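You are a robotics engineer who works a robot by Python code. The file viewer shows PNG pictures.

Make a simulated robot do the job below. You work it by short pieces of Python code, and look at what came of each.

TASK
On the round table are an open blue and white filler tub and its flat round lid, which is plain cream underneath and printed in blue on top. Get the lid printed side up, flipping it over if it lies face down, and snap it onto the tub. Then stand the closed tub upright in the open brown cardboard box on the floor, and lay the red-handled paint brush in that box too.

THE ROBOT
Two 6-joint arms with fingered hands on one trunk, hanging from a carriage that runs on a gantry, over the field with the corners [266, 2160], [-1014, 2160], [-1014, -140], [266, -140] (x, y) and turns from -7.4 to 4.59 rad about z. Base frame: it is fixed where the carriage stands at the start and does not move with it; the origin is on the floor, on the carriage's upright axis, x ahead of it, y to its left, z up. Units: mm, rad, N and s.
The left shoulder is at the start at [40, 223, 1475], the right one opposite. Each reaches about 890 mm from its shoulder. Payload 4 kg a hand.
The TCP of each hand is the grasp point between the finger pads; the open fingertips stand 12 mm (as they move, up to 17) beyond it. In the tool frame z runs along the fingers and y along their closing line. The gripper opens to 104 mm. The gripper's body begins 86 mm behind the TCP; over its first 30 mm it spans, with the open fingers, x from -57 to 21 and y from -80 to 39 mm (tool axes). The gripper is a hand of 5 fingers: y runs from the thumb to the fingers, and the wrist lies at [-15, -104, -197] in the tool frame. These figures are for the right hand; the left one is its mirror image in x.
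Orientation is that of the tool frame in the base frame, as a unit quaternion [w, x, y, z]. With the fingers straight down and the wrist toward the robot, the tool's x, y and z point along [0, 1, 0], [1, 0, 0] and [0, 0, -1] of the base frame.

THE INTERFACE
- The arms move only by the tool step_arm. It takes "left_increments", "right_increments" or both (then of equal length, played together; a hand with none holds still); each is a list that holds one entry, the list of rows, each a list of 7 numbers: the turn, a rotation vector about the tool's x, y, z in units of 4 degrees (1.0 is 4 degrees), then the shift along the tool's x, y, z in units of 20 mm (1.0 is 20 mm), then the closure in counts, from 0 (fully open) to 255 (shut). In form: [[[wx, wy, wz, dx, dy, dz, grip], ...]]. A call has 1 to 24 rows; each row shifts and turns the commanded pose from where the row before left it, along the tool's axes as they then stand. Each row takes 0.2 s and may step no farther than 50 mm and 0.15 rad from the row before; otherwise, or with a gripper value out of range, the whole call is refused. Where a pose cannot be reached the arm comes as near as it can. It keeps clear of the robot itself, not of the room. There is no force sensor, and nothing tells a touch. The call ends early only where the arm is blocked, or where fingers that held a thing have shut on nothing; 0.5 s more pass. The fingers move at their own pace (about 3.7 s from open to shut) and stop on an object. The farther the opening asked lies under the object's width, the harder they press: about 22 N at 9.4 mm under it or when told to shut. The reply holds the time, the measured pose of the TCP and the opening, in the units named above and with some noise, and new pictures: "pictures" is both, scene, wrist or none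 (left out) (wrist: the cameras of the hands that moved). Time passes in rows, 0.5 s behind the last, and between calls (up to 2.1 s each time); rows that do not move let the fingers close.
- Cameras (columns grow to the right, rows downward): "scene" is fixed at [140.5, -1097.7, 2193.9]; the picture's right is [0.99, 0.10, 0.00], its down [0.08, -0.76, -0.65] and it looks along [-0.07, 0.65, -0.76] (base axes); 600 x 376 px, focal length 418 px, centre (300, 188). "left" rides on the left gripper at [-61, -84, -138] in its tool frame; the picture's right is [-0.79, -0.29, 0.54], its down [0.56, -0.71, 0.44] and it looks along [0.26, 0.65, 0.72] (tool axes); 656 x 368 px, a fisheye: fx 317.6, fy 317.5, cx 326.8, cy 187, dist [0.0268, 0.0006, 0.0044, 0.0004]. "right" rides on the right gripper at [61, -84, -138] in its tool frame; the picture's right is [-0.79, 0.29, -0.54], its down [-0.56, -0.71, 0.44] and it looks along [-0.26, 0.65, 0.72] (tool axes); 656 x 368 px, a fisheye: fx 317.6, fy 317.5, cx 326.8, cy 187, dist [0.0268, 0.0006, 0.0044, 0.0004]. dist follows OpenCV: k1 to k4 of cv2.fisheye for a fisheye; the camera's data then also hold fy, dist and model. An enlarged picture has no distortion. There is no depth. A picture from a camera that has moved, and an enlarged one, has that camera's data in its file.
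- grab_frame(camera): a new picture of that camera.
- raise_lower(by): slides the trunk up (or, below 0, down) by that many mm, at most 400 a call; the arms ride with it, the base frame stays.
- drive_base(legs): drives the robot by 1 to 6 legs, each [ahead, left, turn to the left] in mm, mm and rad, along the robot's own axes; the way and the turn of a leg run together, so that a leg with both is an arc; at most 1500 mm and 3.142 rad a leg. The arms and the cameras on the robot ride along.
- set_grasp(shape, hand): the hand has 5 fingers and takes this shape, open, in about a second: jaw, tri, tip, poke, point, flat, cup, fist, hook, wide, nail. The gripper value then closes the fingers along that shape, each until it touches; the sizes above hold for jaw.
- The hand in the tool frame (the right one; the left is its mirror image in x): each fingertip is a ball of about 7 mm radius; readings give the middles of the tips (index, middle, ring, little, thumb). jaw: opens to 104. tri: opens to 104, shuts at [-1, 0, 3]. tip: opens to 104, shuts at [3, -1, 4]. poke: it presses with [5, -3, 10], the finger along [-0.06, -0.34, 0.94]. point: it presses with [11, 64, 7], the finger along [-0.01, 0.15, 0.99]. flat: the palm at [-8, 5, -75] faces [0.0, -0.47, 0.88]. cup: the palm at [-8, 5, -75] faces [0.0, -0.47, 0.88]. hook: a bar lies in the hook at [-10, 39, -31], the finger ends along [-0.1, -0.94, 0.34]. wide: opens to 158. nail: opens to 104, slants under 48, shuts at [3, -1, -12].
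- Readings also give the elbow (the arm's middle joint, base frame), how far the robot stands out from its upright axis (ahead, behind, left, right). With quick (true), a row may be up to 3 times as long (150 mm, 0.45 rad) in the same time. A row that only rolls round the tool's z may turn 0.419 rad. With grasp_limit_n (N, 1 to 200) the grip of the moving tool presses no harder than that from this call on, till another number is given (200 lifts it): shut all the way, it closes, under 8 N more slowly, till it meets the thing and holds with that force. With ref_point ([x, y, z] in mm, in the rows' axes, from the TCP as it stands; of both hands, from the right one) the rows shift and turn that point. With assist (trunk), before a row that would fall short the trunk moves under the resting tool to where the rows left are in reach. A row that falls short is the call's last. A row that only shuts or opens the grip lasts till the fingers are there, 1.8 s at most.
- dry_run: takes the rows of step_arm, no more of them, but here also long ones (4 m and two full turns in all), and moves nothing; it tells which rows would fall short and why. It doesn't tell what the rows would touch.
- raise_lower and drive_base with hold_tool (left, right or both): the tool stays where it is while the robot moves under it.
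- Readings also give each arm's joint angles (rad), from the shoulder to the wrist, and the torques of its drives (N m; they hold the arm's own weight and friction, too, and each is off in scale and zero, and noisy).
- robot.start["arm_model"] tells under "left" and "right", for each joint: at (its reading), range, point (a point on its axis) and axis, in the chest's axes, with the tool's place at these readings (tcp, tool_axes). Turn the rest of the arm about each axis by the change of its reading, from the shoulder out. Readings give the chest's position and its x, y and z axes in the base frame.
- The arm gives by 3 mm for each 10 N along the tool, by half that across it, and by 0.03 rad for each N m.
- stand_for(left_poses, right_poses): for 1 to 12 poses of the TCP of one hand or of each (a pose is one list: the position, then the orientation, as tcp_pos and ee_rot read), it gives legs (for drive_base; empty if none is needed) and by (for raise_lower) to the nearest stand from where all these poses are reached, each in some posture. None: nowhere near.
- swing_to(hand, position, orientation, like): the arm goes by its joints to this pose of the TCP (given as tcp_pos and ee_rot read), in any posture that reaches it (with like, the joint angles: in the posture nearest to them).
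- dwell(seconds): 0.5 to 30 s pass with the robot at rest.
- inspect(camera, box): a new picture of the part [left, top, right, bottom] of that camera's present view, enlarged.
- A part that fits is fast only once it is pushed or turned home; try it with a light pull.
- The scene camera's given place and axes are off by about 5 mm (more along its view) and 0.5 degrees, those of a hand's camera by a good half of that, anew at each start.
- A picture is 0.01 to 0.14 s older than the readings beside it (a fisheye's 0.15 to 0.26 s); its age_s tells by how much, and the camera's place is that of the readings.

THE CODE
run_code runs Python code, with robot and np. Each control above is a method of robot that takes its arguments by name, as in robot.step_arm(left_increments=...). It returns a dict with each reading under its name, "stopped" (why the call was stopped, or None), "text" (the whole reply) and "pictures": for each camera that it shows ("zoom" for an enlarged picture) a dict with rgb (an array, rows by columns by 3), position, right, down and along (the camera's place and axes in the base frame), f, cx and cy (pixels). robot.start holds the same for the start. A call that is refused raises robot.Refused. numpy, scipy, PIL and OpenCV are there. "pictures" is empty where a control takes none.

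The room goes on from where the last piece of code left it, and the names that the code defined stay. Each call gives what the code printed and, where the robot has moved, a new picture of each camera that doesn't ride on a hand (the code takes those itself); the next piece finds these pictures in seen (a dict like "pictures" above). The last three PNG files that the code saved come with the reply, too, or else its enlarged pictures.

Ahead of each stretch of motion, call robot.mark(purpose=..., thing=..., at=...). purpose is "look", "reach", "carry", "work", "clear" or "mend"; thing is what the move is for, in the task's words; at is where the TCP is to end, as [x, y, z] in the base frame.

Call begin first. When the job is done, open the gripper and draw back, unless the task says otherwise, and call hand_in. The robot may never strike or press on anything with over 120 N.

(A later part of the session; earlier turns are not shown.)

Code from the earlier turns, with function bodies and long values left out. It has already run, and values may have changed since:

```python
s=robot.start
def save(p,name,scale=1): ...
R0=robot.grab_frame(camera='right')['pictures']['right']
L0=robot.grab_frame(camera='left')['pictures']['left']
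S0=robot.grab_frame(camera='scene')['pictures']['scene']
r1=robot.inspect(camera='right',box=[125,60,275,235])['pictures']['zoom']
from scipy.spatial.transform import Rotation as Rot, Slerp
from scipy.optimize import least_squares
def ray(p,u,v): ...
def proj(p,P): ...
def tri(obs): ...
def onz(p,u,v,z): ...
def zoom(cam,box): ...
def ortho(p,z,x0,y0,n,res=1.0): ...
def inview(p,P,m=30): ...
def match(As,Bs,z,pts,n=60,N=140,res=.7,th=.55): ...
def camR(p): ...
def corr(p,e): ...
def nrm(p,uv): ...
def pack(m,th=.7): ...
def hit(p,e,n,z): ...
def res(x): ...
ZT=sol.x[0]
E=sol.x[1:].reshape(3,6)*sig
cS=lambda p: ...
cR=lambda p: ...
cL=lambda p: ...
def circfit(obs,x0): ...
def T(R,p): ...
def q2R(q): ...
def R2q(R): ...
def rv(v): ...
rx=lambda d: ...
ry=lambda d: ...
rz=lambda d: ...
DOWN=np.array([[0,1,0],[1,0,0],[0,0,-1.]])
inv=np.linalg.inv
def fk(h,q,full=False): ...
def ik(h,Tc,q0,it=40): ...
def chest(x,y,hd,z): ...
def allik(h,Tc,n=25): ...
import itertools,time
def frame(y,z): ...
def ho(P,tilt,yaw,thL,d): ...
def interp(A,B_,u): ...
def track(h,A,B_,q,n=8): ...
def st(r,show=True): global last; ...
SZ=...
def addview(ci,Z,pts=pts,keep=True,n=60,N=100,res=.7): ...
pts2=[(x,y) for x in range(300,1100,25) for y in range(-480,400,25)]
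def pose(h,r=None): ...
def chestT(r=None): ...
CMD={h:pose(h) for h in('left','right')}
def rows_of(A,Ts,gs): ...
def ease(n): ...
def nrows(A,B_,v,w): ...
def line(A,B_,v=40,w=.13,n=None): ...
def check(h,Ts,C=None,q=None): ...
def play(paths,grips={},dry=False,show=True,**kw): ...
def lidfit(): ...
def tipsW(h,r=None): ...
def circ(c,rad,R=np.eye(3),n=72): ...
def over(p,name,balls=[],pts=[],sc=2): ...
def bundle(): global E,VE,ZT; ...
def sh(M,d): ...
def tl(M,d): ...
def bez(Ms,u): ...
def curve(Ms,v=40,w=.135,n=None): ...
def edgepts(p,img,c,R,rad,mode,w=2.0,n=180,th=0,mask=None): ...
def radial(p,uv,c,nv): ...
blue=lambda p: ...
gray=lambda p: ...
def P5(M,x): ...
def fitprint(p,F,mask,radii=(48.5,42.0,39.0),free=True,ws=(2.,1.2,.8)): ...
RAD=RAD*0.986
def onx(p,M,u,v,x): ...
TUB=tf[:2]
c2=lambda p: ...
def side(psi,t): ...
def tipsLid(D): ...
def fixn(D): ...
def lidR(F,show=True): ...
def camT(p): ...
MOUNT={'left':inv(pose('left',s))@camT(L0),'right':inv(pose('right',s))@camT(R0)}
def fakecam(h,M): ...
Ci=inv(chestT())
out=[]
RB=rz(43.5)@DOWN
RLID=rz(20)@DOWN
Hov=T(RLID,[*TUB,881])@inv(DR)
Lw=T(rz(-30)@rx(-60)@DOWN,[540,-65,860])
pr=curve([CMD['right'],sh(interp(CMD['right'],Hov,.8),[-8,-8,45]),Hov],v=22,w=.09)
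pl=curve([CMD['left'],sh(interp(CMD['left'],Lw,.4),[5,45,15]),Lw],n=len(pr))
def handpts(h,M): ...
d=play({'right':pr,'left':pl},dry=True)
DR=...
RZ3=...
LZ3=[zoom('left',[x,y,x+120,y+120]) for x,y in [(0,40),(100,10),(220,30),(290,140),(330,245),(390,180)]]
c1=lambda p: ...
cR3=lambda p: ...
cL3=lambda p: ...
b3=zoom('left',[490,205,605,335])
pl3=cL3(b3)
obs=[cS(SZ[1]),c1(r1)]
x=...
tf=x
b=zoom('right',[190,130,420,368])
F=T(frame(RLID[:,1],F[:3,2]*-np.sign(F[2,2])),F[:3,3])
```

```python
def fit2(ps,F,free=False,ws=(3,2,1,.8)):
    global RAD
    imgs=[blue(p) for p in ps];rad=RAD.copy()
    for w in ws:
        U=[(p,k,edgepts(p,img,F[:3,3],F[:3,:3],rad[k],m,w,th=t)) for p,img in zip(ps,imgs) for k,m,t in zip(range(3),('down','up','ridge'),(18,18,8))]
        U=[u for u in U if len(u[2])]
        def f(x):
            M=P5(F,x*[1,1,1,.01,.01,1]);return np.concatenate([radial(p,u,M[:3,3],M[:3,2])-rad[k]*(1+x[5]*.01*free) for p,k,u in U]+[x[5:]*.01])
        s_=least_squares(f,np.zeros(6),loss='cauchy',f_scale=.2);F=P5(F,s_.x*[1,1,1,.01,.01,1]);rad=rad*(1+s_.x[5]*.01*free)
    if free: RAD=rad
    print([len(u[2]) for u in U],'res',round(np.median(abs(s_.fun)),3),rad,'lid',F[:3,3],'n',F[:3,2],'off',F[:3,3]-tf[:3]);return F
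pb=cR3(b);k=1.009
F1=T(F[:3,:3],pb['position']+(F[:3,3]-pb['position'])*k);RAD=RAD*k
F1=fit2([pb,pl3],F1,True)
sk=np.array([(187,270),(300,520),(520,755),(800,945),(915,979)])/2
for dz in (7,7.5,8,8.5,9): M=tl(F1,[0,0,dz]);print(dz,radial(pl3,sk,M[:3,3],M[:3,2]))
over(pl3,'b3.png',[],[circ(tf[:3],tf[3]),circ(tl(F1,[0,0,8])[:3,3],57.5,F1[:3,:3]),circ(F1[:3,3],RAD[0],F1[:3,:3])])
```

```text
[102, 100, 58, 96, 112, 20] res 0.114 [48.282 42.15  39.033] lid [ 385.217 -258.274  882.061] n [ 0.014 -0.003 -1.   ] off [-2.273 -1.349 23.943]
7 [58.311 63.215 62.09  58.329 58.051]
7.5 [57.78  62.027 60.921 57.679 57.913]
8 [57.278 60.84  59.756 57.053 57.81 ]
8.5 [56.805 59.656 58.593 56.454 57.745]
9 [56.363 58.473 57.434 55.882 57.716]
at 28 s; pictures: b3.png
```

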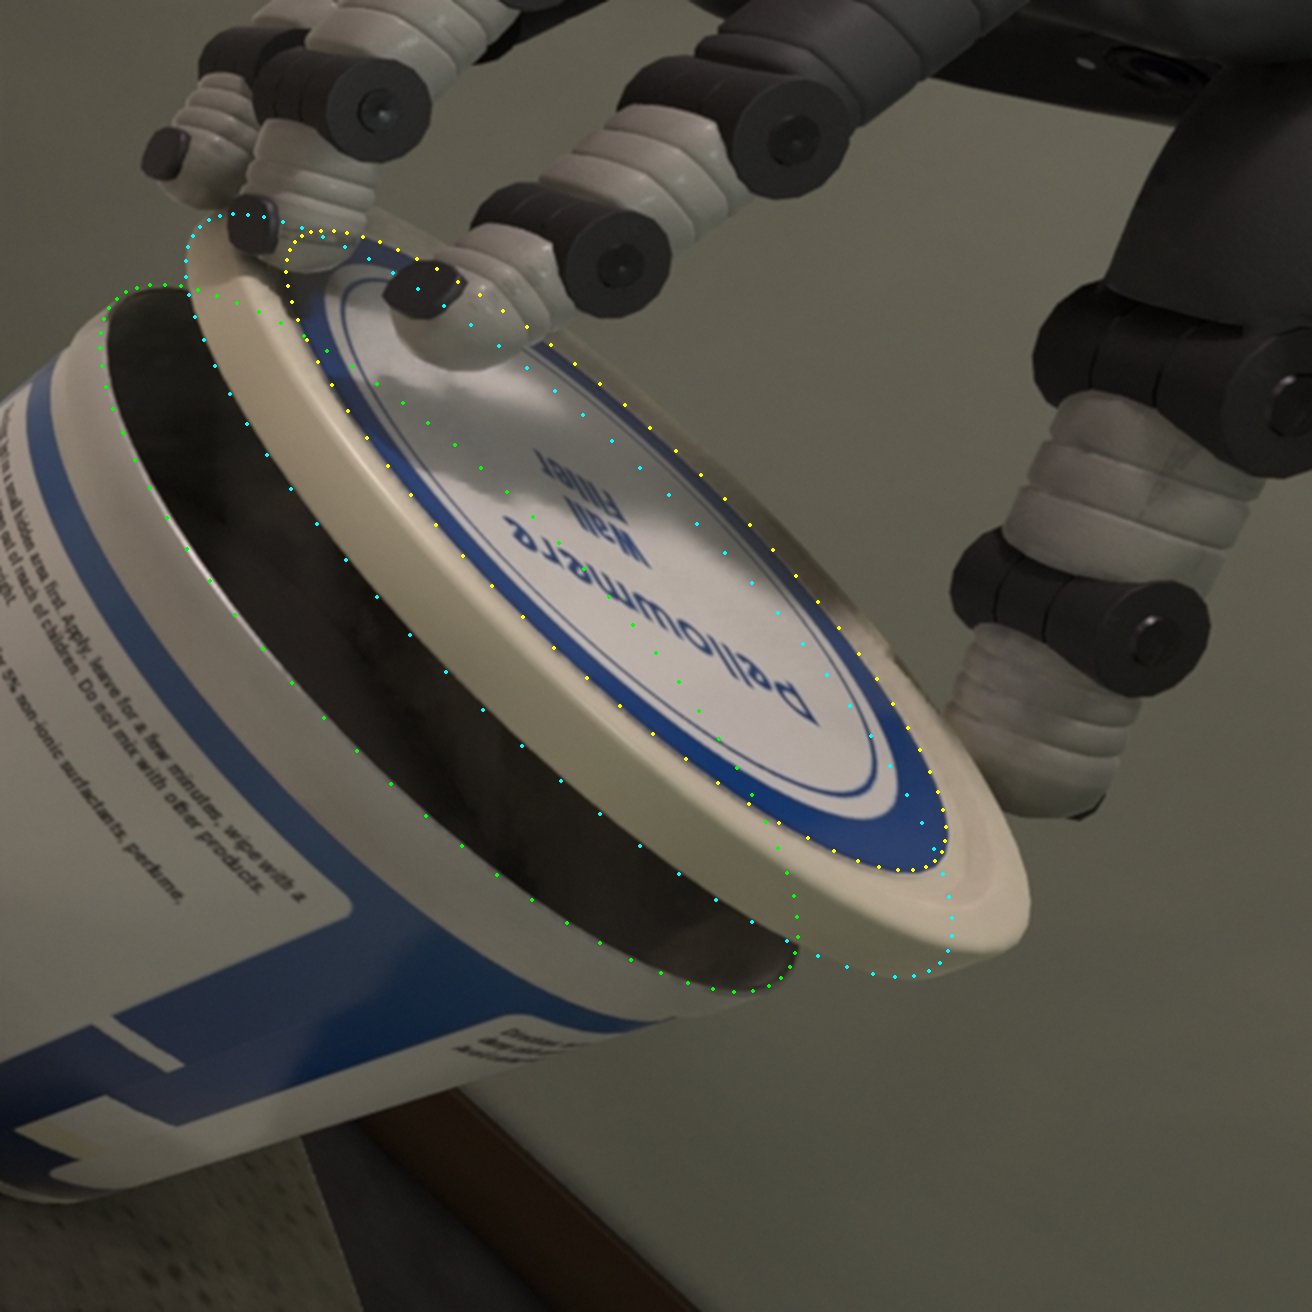

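```python
def withpose(p,q):
    o=dict(p)
    for k in ('position','right','down','along'): o[k]=q[k]
    return o
def localise(ci,Z,pts=pts2):
    v=addview(ci,Z,pts,keep=False);X=hit(S0,E[0],v[2],ZT);vs=np.array([1]*3+[.003]*3)
    so=least_squares(lambda x:np.r_[x*.3,(hit(v[1],E[ci]+x*vs,v[3],ZT)-X).ravel()],np.zeros(6),loss='cauchy',f_scale=.4)
    print('loc',so.x,np.median(abs(so.fun)));return corr(v[1],E[ci]+so.x*vs)
def measure(F):
    Z=[zoom('right',[x,y,x+120,y+120]) for x,y in [(40,130),(60,240),(140,130),(140,240),(240,60),(410,248)]]
    q=localise(1,Z);pb=withpose(zoom('right',[190,130,420,368]),q)
    pl_=withpose(zoom('left',[480,210,595,340]),pl3)
    F=fit2([pb],F);F=fit2([pb,pl_],F,ws=(2,1,.8))
    over(pb,'b2.png',[],[circ(tf[:3],tf[3]),circ(F[:3,3],RAD[0],F[:3,:3])])
    over(pl_,'b3.png',[],[circ(tf[:3],tf[3]),circ(F[:3,3],RAD[0],F[:3,:3])])
    return F
def moveLid(F,goal):
    Fg=T(frame(F[:3,1],[0,0,-1]),goal);return Fg@inv(F)@CMD['right']
tgt=moveLid(F1,tf[:3]+[-.7,-.25,9])
r=play({'right':line(CMD['right'],tgt,v=6)})
F2=measure(T(F1[:3,:3],tf[:3]+[0,0,9]));DR=inv(pose('right'))@F2;tipsLid(DR)
```

```text
right pos [ 382.3 -260.4  889. ] err [-1.84  -2.515 13.641] rot err deg [-0.049 -0.899  0.022] open 97.5 
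 tips [[10.3, 54.1, 4.1], [-10.1, 55.1, 4.3], [-31.1, 57.7, 0.0], [-53.4, 51.9, -17.8], [-0.2, -53.2, 4.1]] 
 q [0.166, -0.014, 0.0, 1.698, 0.869, -1.552, -0.463] tau [11.93, 0.63, -0.24, 6.42, 0.44, 0.45, -0.07]
stopped stopped in row 1 (right hand): the held thing left the tool; the commanded pose is now the measured one t 28.2 chest [0.5, -0.8, 1356.3] ["right joints allow a turn about the tool's z of: [0.524, -1.047]", 'stopped in row 1 (right hand): the held thing left the tool; the commanded pose is now the measured one']
192 [-2.413 -4.588  0.   ] [2.2   1.963 0.   ]
loc [-0.155 -4.637  0.159 -0.791  0.043 -0.602] 0.06050668027179995
[134, 121, 72] res 0.042 [48.282 42.15  39.033] lid [ 382.59  -257.804  864.64 ] n [ 0.092  0.013 -0.996] off [-4.9   -0.88   6.522]
[134, 121, 74, 12, 18, 10] res 0.07 [48.282 42.15  39.033] lid [ 382.466 -257.957  865.081] n [ 0.088  0.008 -0.996] off [-5.025 -1.032  6.964]
r [55.652 57.088 65.831 78.18  52.022] z [-27.729 -16.349  -8.439 -10.819 -18.746] ang [ 81.976  99.221 116.19  137.282 -90.417]
at 28 s; pictures: scene, b2.png, b3.png
```

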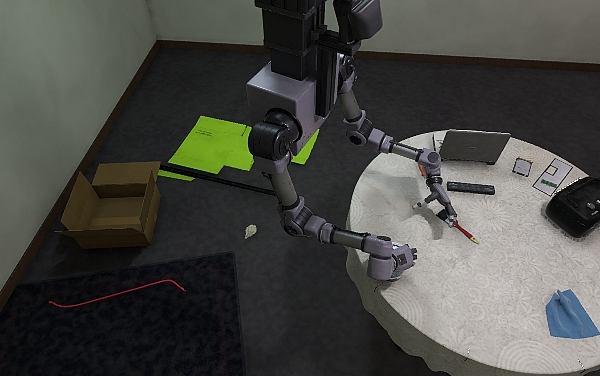

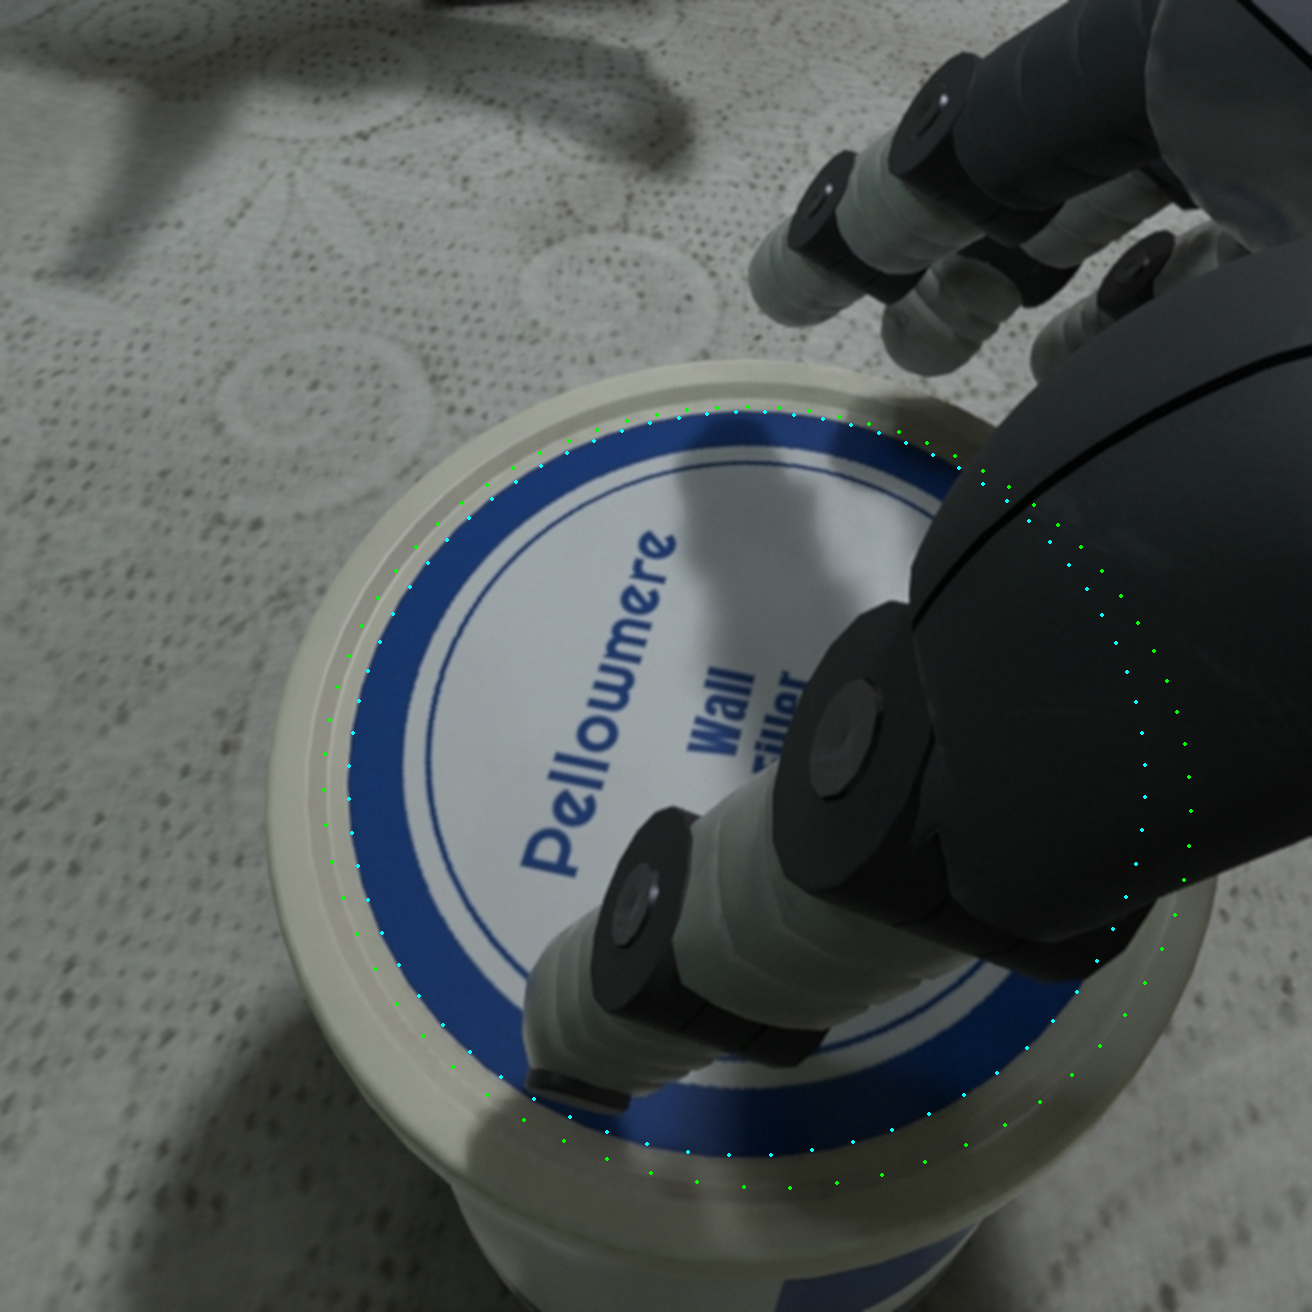

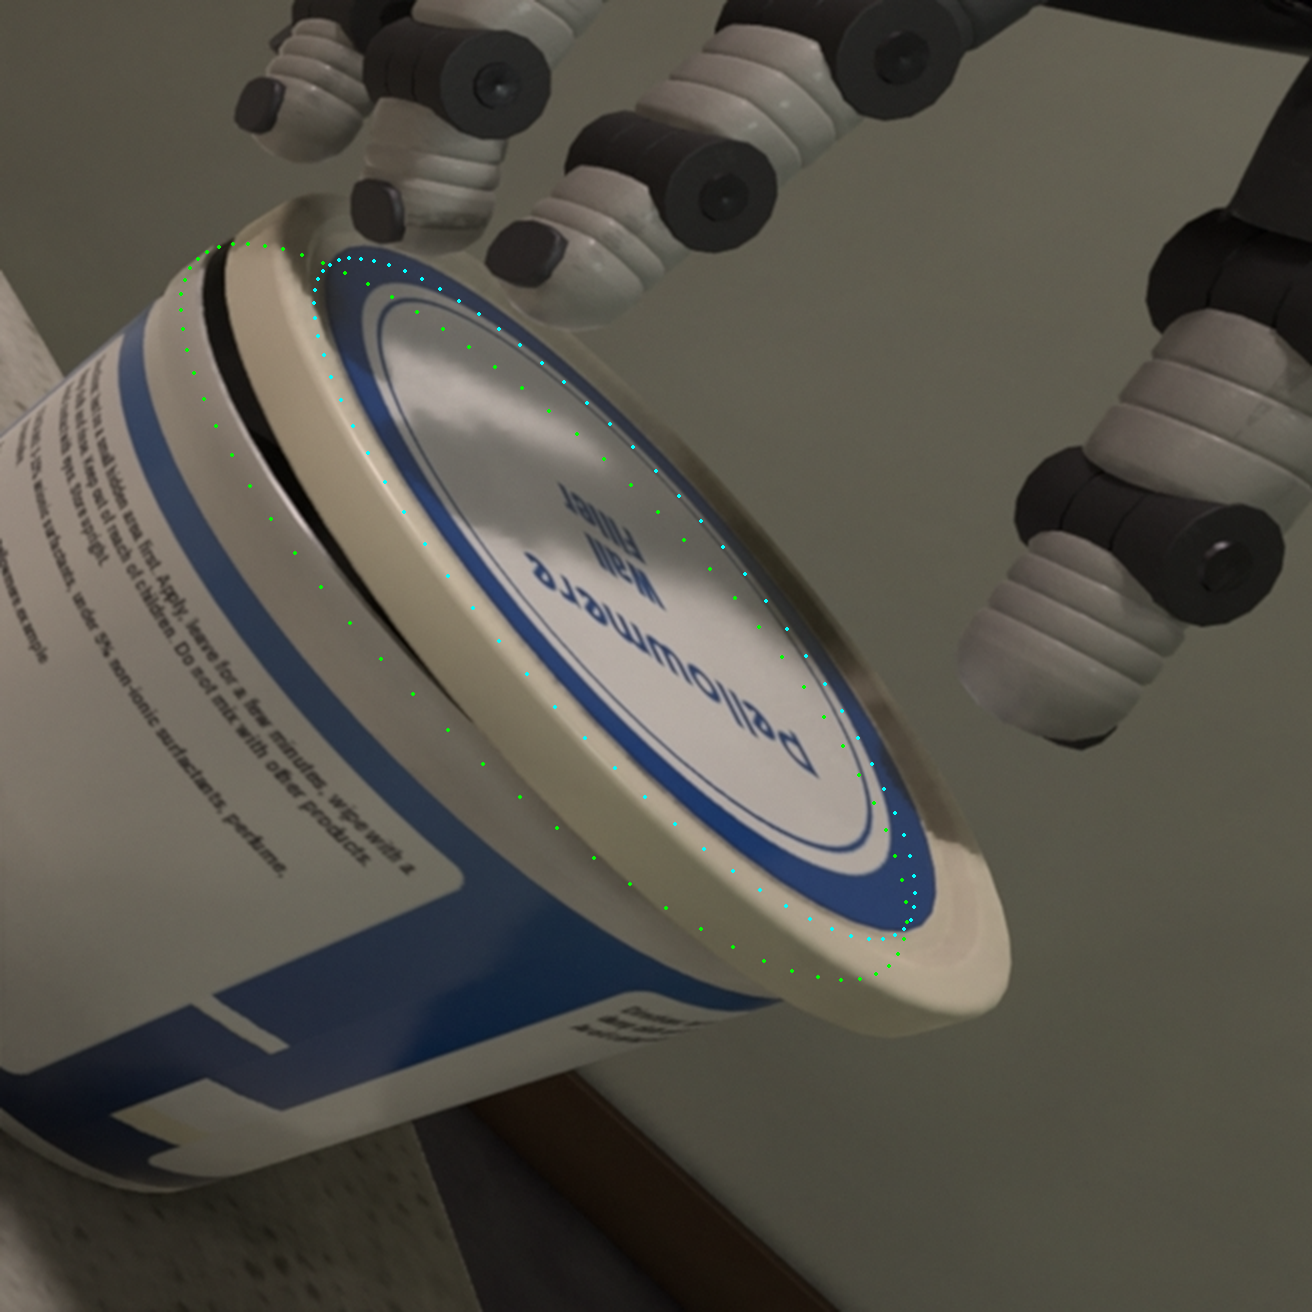

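```python
CMD['right']=pose('right')
def locL(): return localise(2,[zoom('left',[x,y,x+120,y+120]) for x,y in [(0,40),(100,10),(220,30),(290,140),(330,245),(390,180)]])
def locR(): return localise(1,[zoom('right',[x,y,x+120,y+120]) for x,y in [(40,130),(60,240),(140,130),(140,240),(240,60),(410,248),(120,20),(0,20)]])
def measure(F,rbox=[190,130,420,368]):
    global pb,pl_
    pb=withpose(zoom('right',rbox),locR());pl_=withpose(zoom('left',[435,210,595,368]),locL())
    F=fit2([pb],F);F=fit2([pb,pl_],F,ws=(2,1,.8))
    over(pb,'b2.png',[],[circ(tf[:3],tf[3]),circ(F[:3,3],RAD[0],F[:3,:3])])
    over(pl_,'b3.png',[],[circ(tf[:3],tf[3]),circ(F[:3,3],RAD[0],F[:3,:3]),circ([*tf[:2],ZT],48.3)])
    return F
F2=measure(F2)
print(pb['position']-cR(zoom('right',[0,0,100,100]))['position'],pl_['position']-pl3['position'])
print(tipsW('right'))
```

```text
242 [-2.614 -4.908  0.   ] [2.179 2.053 0.   ]
loc [-0.137 -4.57   0.204 -0.739  0.016 -0.582] 0.0812271235870412
284 [-2.706  2.131  0.   ] [1.798 0.822 0.   ]
loc [ 2.492 -0.465  0.332  0.442 -1.295  0.689] 0.03928528540471632
[134, 121, 73] res 0.044 [48.282 42.15  39.033] lid [ 382.605 -257.798  864.573] n [ 0.092  0.013 -0.996] off [-4.886 -0.873  6.455]
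[134, 121, 73, 119, 83, 10] res 0.08 [48.282 42.15  39.033] lid [ 382.645 -257.689  864.295] n [ 0.094  0.017 -0.995] off [-4.845 -0.765  6.177]
[2.349 2.2   3.254] [-1.394 -0.482 -0.827]
[[ 428.845 -231.84   897.221]
 [ 436.844 -247.188  886.373]
 [ 446.954 -264.858  879.175]
 [ 450.903 -293.597  881.674]
 [ 332.342 -276.457  879.333]]
at 28 s; pictures: b2.png, b3.png
```

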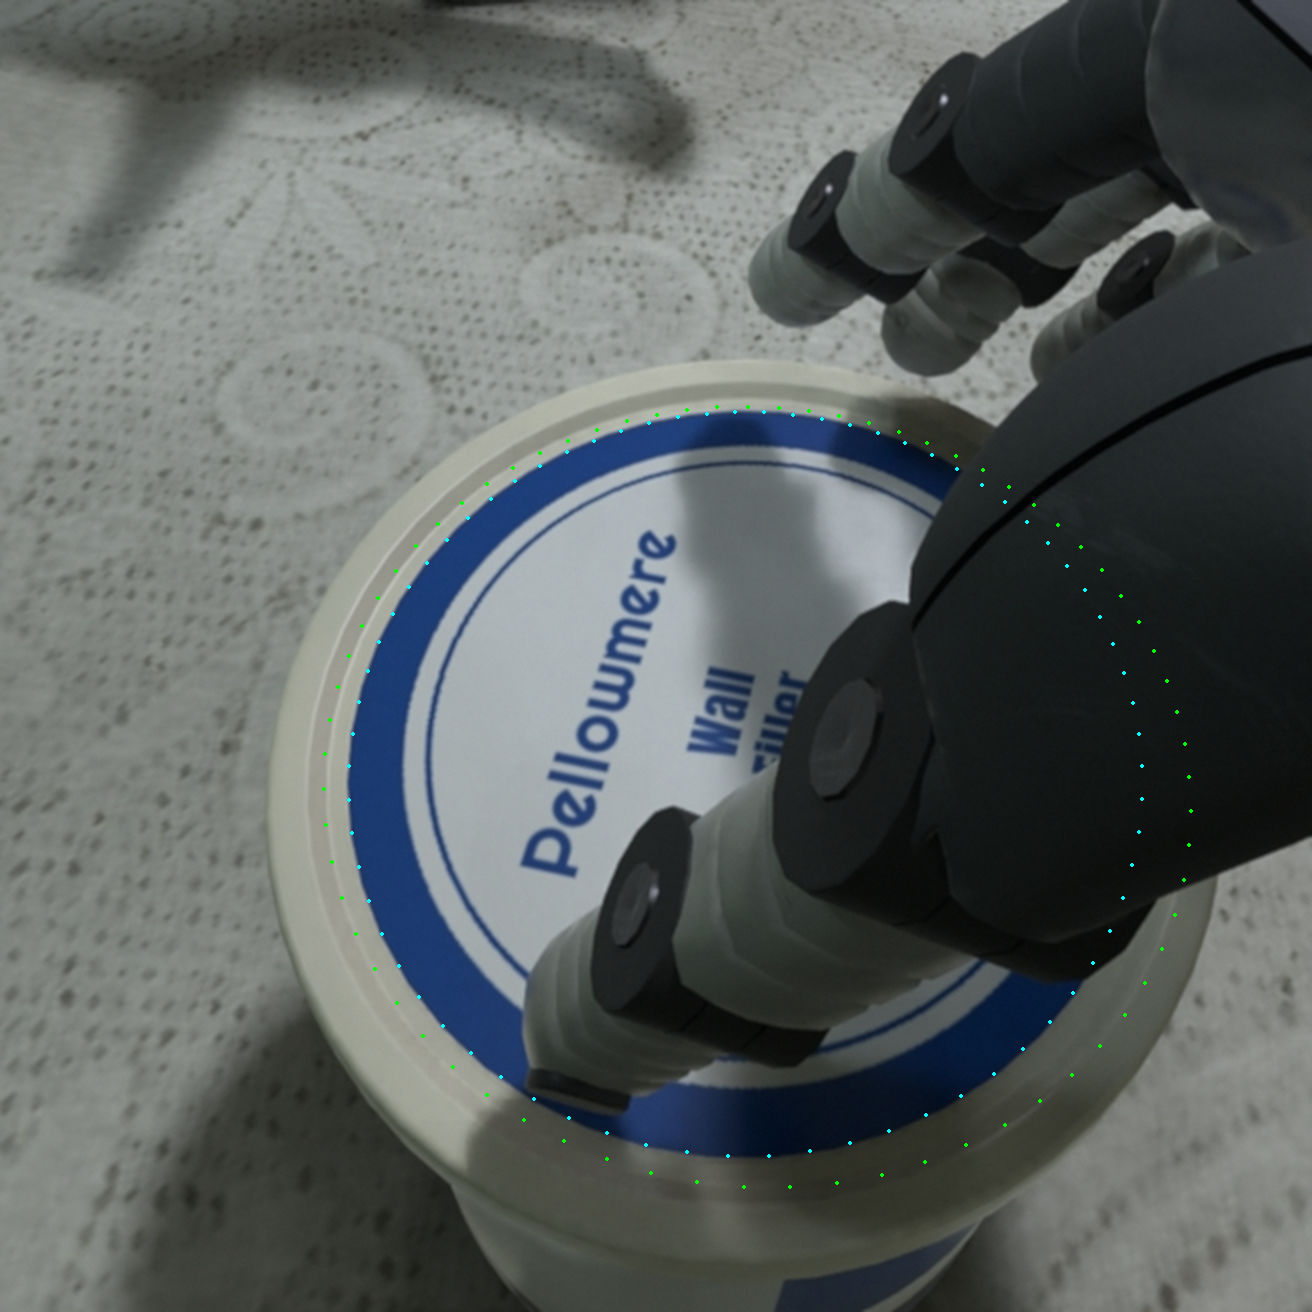

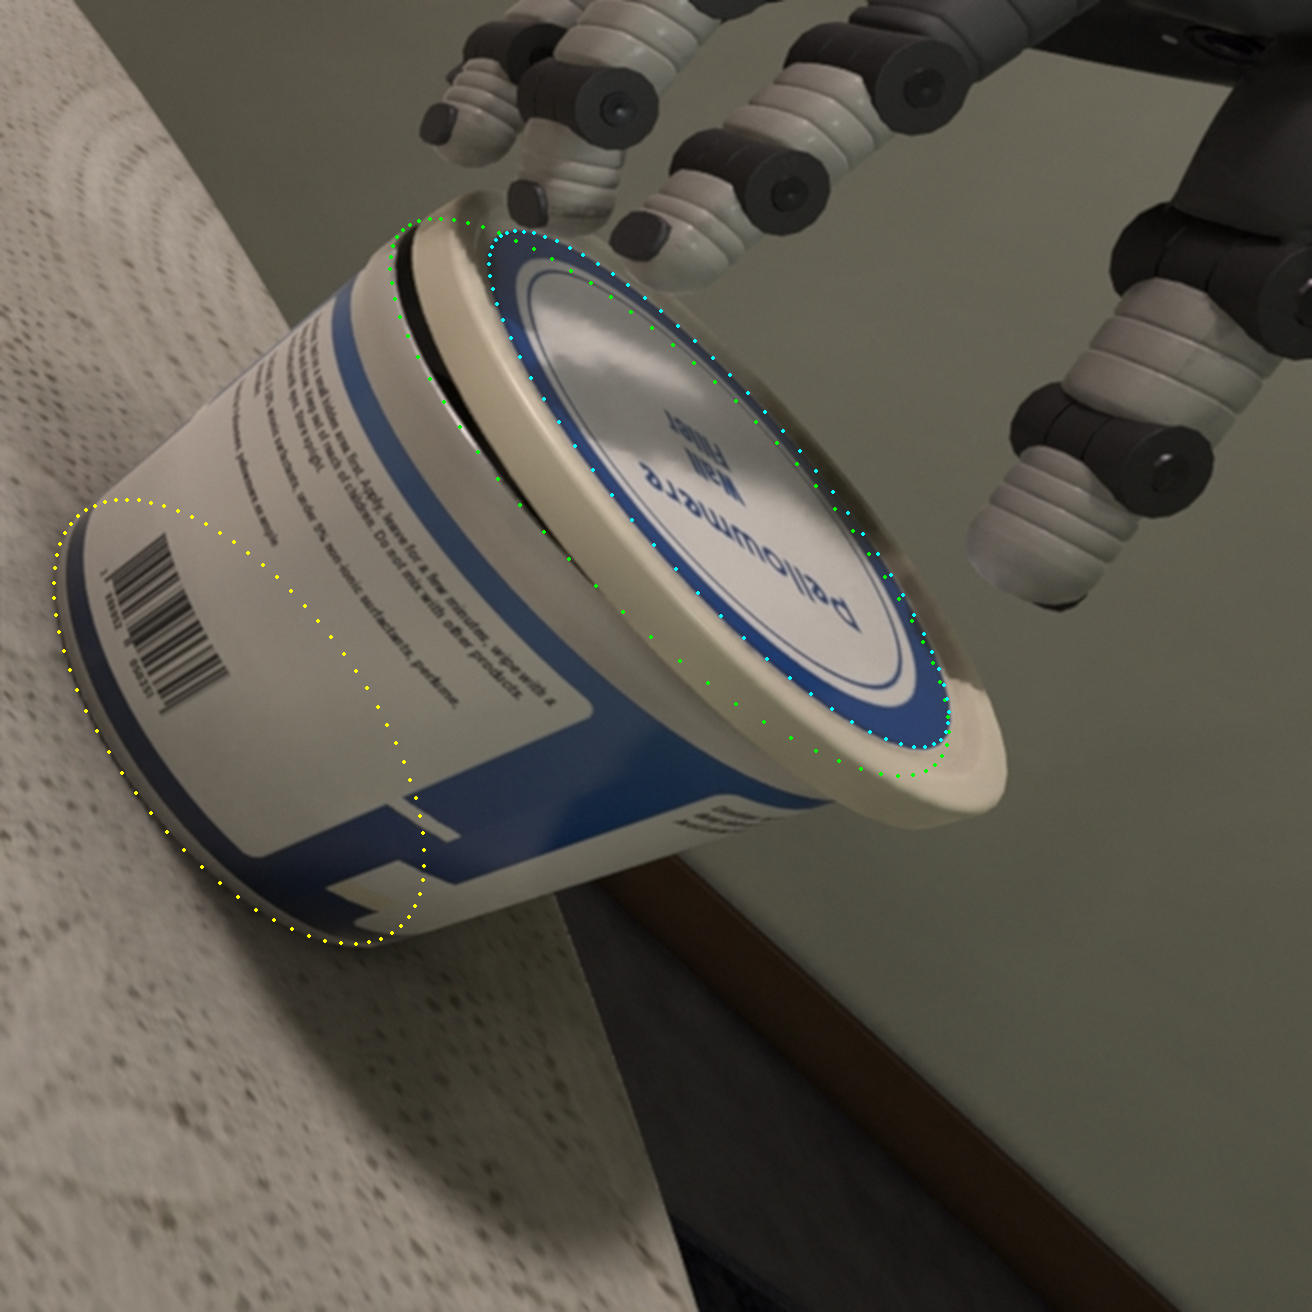

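```python
Ci=inv(chestT())
for yaw in (20,30,45):
    for roll in (5,10,15,20): print(yaw,roll,ik('right',Ci@T(rz(yaw)@rx(roll)@DOWN,[*TUB,870]),last['right_joint angles'])[0])
for k in (30,50,70): print(' side',k,ik('right',Ci@T(side(k,18),[*TUB,822]),[-.2,0,0,1.7,1.5,-.5,0])[:2])
TUB=tf[:2].copy()
u=np.array([np.cos(np.radians(190)),np.sin(np.radians(190)),0])
RN=rz(20)@rx(22)@DOWN;TH=np.array([-.5,-73.7,-4.5])
def thumbAt(d,z=858): return T(RN,np.r_[TUB,z]+u*d-RN@TH)
N0=thumbAt(76)
tp=np.array([[12.6,72.7,-5.7],[-9.7,73.9,-4.9],[-33.5,74.0,-9.1],[-57.9,68.2,-28.0],TH])@RN.T+N0[:3,3];print(np.linalg.norm(tp[:,:2]-TUB,axis=1),tp[:,2])
p=[CMD['right']]+line(CMD['right'],N0,v=10,w=.06);check('right',p)
d=play({'right':p},{'right':40},dry=True)
if 'every row' in d['text']:
    robot.mark(purpose='mend',thing='lid',at=[float(x) for x in thumbAt(64)[:3,3].round()])
    r=play({'right':p},{'right':40},grasp_limit_n=200)
    F2=measure(F2);print(tipsW('right')[4]-tf[:3],pb['position']-cR(zoom('right',[0,0,100,100]))['position'])
```

```text
20 5 [ 0.071 -0.331  0.     1.803  0.171 -1.457 -0.752]
20 10 [ 0.099 -0.277  0.     1.78   0.273 -1.502 -0.683]
20 15 [ 0.126 -0.224  0.     1.751  0.378 -1.537 -0.618]
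20 20 [ 0.152 -0.174  0.     1.716  0.485 -1.561 -0.559]
30 5 [ 0.117 -0.287  0.     1.767  0.271 -1.547 -0.87 ]
30 10 [ 0.152 -0.239  0.     1.731  0.363 -1.59  -0.802]
30 15 [ 0.185 -0.194  0.     1.689  0.457 -1.625 -0.739]
30 20 [ 0.217 -0.152  0.     1.641  0.551 -1.651 -0.683]
45 5 [ 0.193 -0.24   0.     1.691  0.386 -1.677 -1.051]
45 10 [ 0.235 -0.206  0.     1.636  0.457 -1.719 -0.988]
45 15 [ 0.276 -0.174  0.     1.575  0.528 -1.753 -0.931]
45 20 [ 0.318 -0.145  0.     1.507  0.6   -1.782 -0.88 ]
 side 30 (array([-0.284, -0.169,  0.   ,  1.647,  1.221, -0.264, -0.07 ]), np.float64(8.806917800844971e-06))
 side 50 (array([-0.17 ,  0.008,  0.   ,  1.569,  1.388, -0.595, -0.132]), np.float64(6.034784852179515e-07))
 side 70 (array([ 0.014,  0.111,  0.   ,  1.373,  1.506, -0.953, -0.241]), np.float64(2.191261970123637e-06))
[75.761 72.895 75.323 82.948 76.   ] [864.02  854.924 849.903 858.286 858.   ]
right rows 7 margin 0.217 err 0.0 [ 0.127 -0.184  0.     1.688  0.499 -1.533 -0.569]
every row is in reach
right fingertips at the last pose, as now bent (base frame): [[428.0, -213.0, 855.0], [437.0, -230.0, 847.0], [446.0, -249.0, 843.0], [450.0, -278.0, 850.0], [331.0, -259.0, 851.0]]
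right pos [ 381.8 -241.8  854.7] err [0.635 1.095 0.685] rot err deg [-0.008 -0.281 -0.217] open 133.2 
 tips [[12.9, 73.6, -6.4], [-10.4, 74.2, -5.6], [-32.6, 72.9, -8.8], [-57.8, 66.0, -26.5], [-0.2, -75.0, -5.1]] 
 q [0.127, -0.187, 0.0, 1.689, 0.499, -1.531, -0.571] tau [11.89, -2.83, -0.09, 6.26, 0.02, 0.39, -0.07]
stopped None t 30.7 chest [0.4, -0.8, 1356.3] ["right joints allow a turn about the tool's z of: [0.0, -1.222]"]
211 [-1.489 -2.751  0.   ] [1.276 1.627 0.   ]
loc [ 1.287 -2.093  0.029 -0.165 -0.662 -0.376] 0.05362560081832157
283 [-3.277  2.502  0.   ] [1.877 0.898 0.   ]
loc [ 2.394 -0.783  0.442  0.493 -1.301  0.643] 0.03983495183683772
[115, 93, 89] res 0.039 [48.282 42.15  39.033] lid [ 382.622 -257.65   864.565] n [ 0.091  0.014 -0.996] off [-4.869 -0.725  6.447]
[115, 93, 88, 80, 43, 12] res 0.042 [48.282 42.15  39.033] lid [ 382.644 -257.612  864.404] n [ 0.094  0.015 -0.995] off [-4.847 -0.688  6.286]
[-75.576 -12.232   0.898] [1.906 0.201 1.538]
at 31 s; pictures: scene, b2.png, b3.png
```

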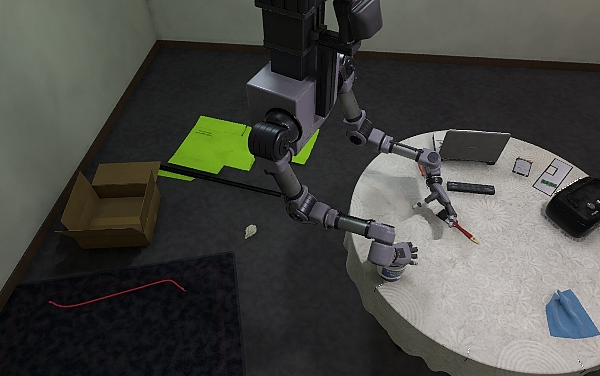

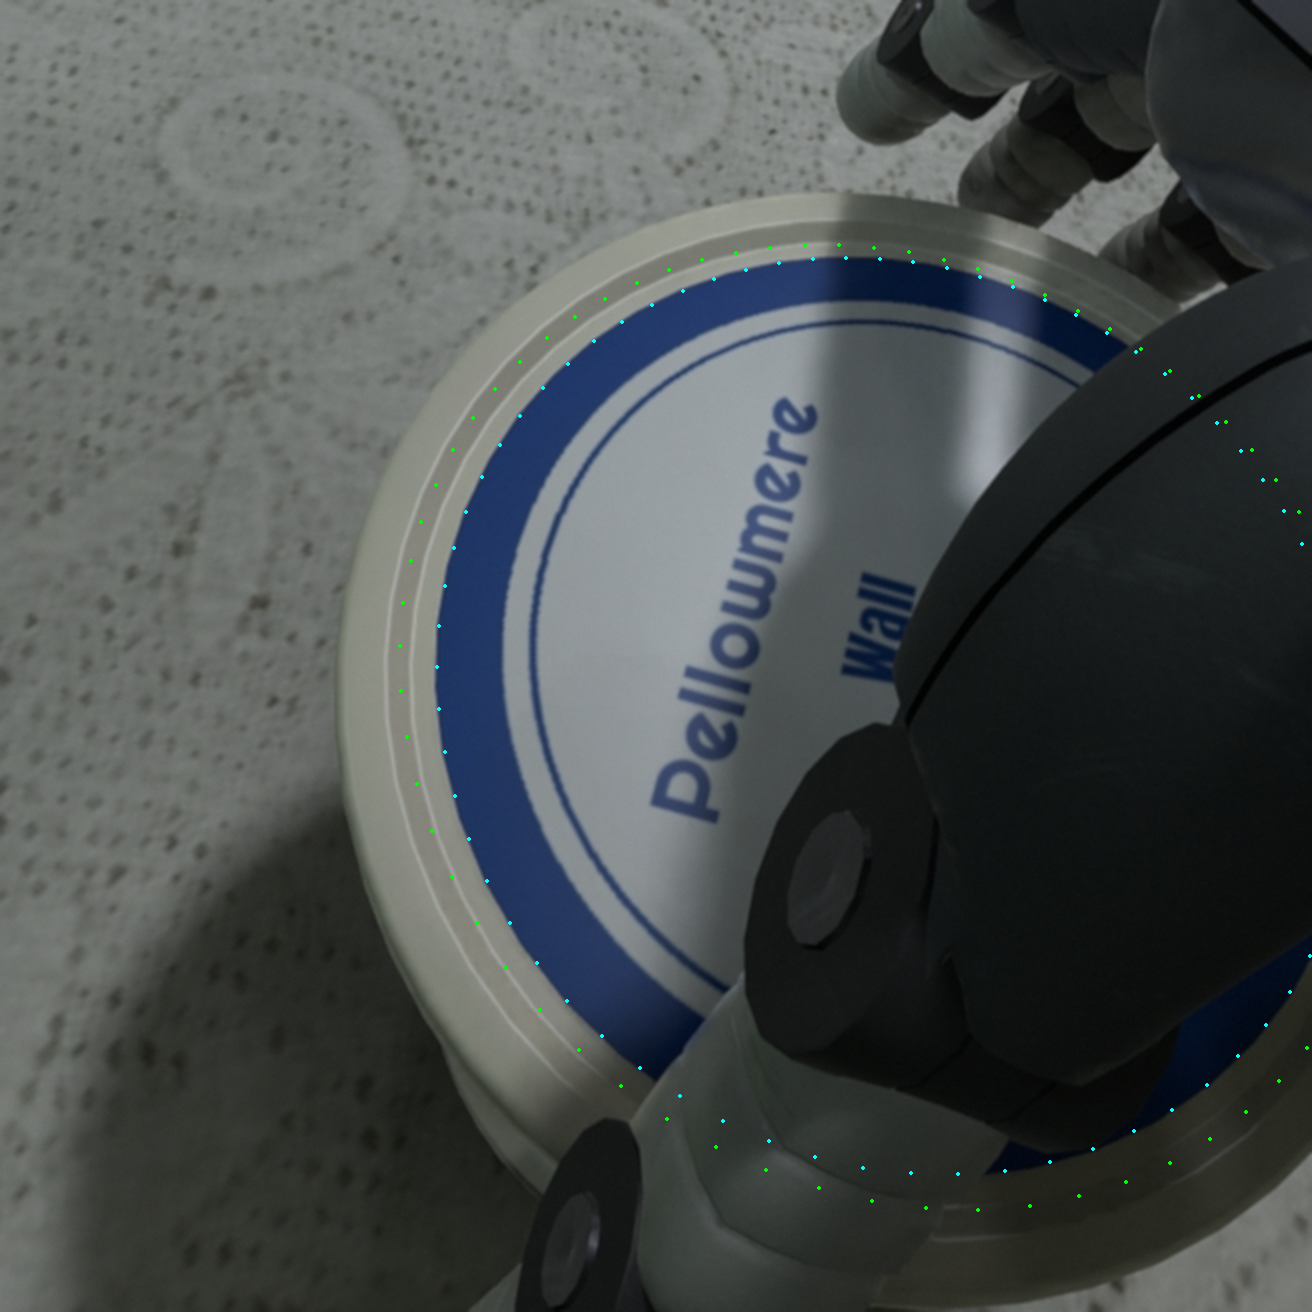

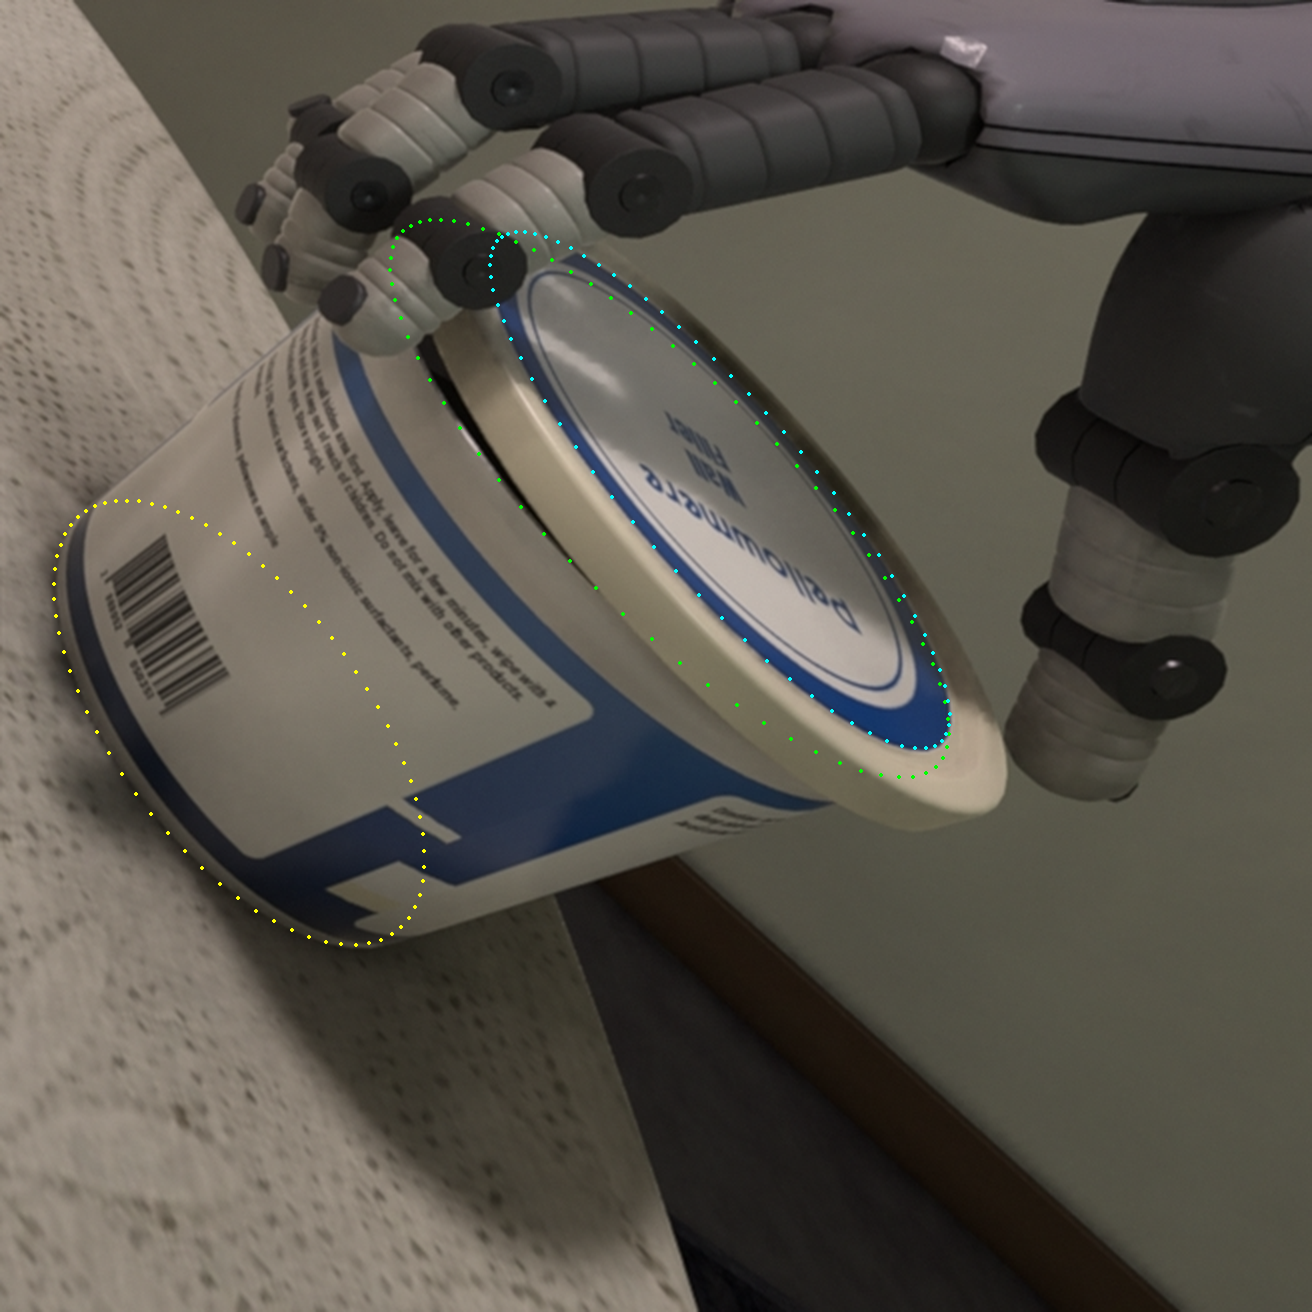

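```python
c=CMD['right'].copy()
p=[sh(c,-u*d+[0,0,z]) for d,z in [(3,-2),(6,-3),(8,-3),(10,-3),(11.5,-3)]]
r=play({'right':p})
F2=measure(T(frame(F2[:3,1],[.04,0,-1]),tf[:3]+[-.5,0,3.5]));print(tipsW('right')[4]-tf[:3],pb['position']-cR(zoom('right',[0,0,100,100]))['position'])
```

```text
right pos [ 392.3 -240.   850.8] err [-0.191  0.898 -0.215] rot err deg [ 0.061 -0.219 -0.047] open 133.3 
 tips [[12.9, 73.6, -6.4], [-10.4, 74.2, -5.6], [-32.6, 72.9, -8.8], [-57.8, 66.0, -26.5], [1.2, -75.0, -5.9]] 
 q [0.154, -0.195, 0.0, 1.642, 0.49, -1.513, -0.576] tau [12.62, -3.84, -0.21, 6.83, 0.23, 0.75, -0.02]
stopped None t 31.9 chest [0.3, -0.9, 1356.3] ["right joints allow a turn about the tool's z of: [0.0, -1.745]"]
215 [2.972 0.213 0.   ] [0.964 1.574 0.   ]
loc [-2.145 -0.561 -0.139 -0.757 -0.271 -0.926] 0.05812290866484204
284 [-2.798  1.965  0.   ] [1.752 0.786 0.   ]
loc [ 2.354 -0.568  0.263  0.403 -1.342  0.645] 0.039042966417369485
[114, 104, 89] res 0.043 [48.282 42.15  39.033] lid [ 387.501 -256.92   861.48 ] n [-0.001 -0.001 -1.   ] off [0.01  0.005 3.362]
[114, 104, 89, 93, 103, 15] res 0.078 [48.282 42.15  39.033] lid [ 387.523 -256.872  861.341] n [-0.001  0.    -1.   ] off [0.033 0.052 3.223]
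[-65.336  -9.707  -1.695] [-1.044  1.961  0.004]
at 32 s; pictures: scene, b2.png, b3.png
```

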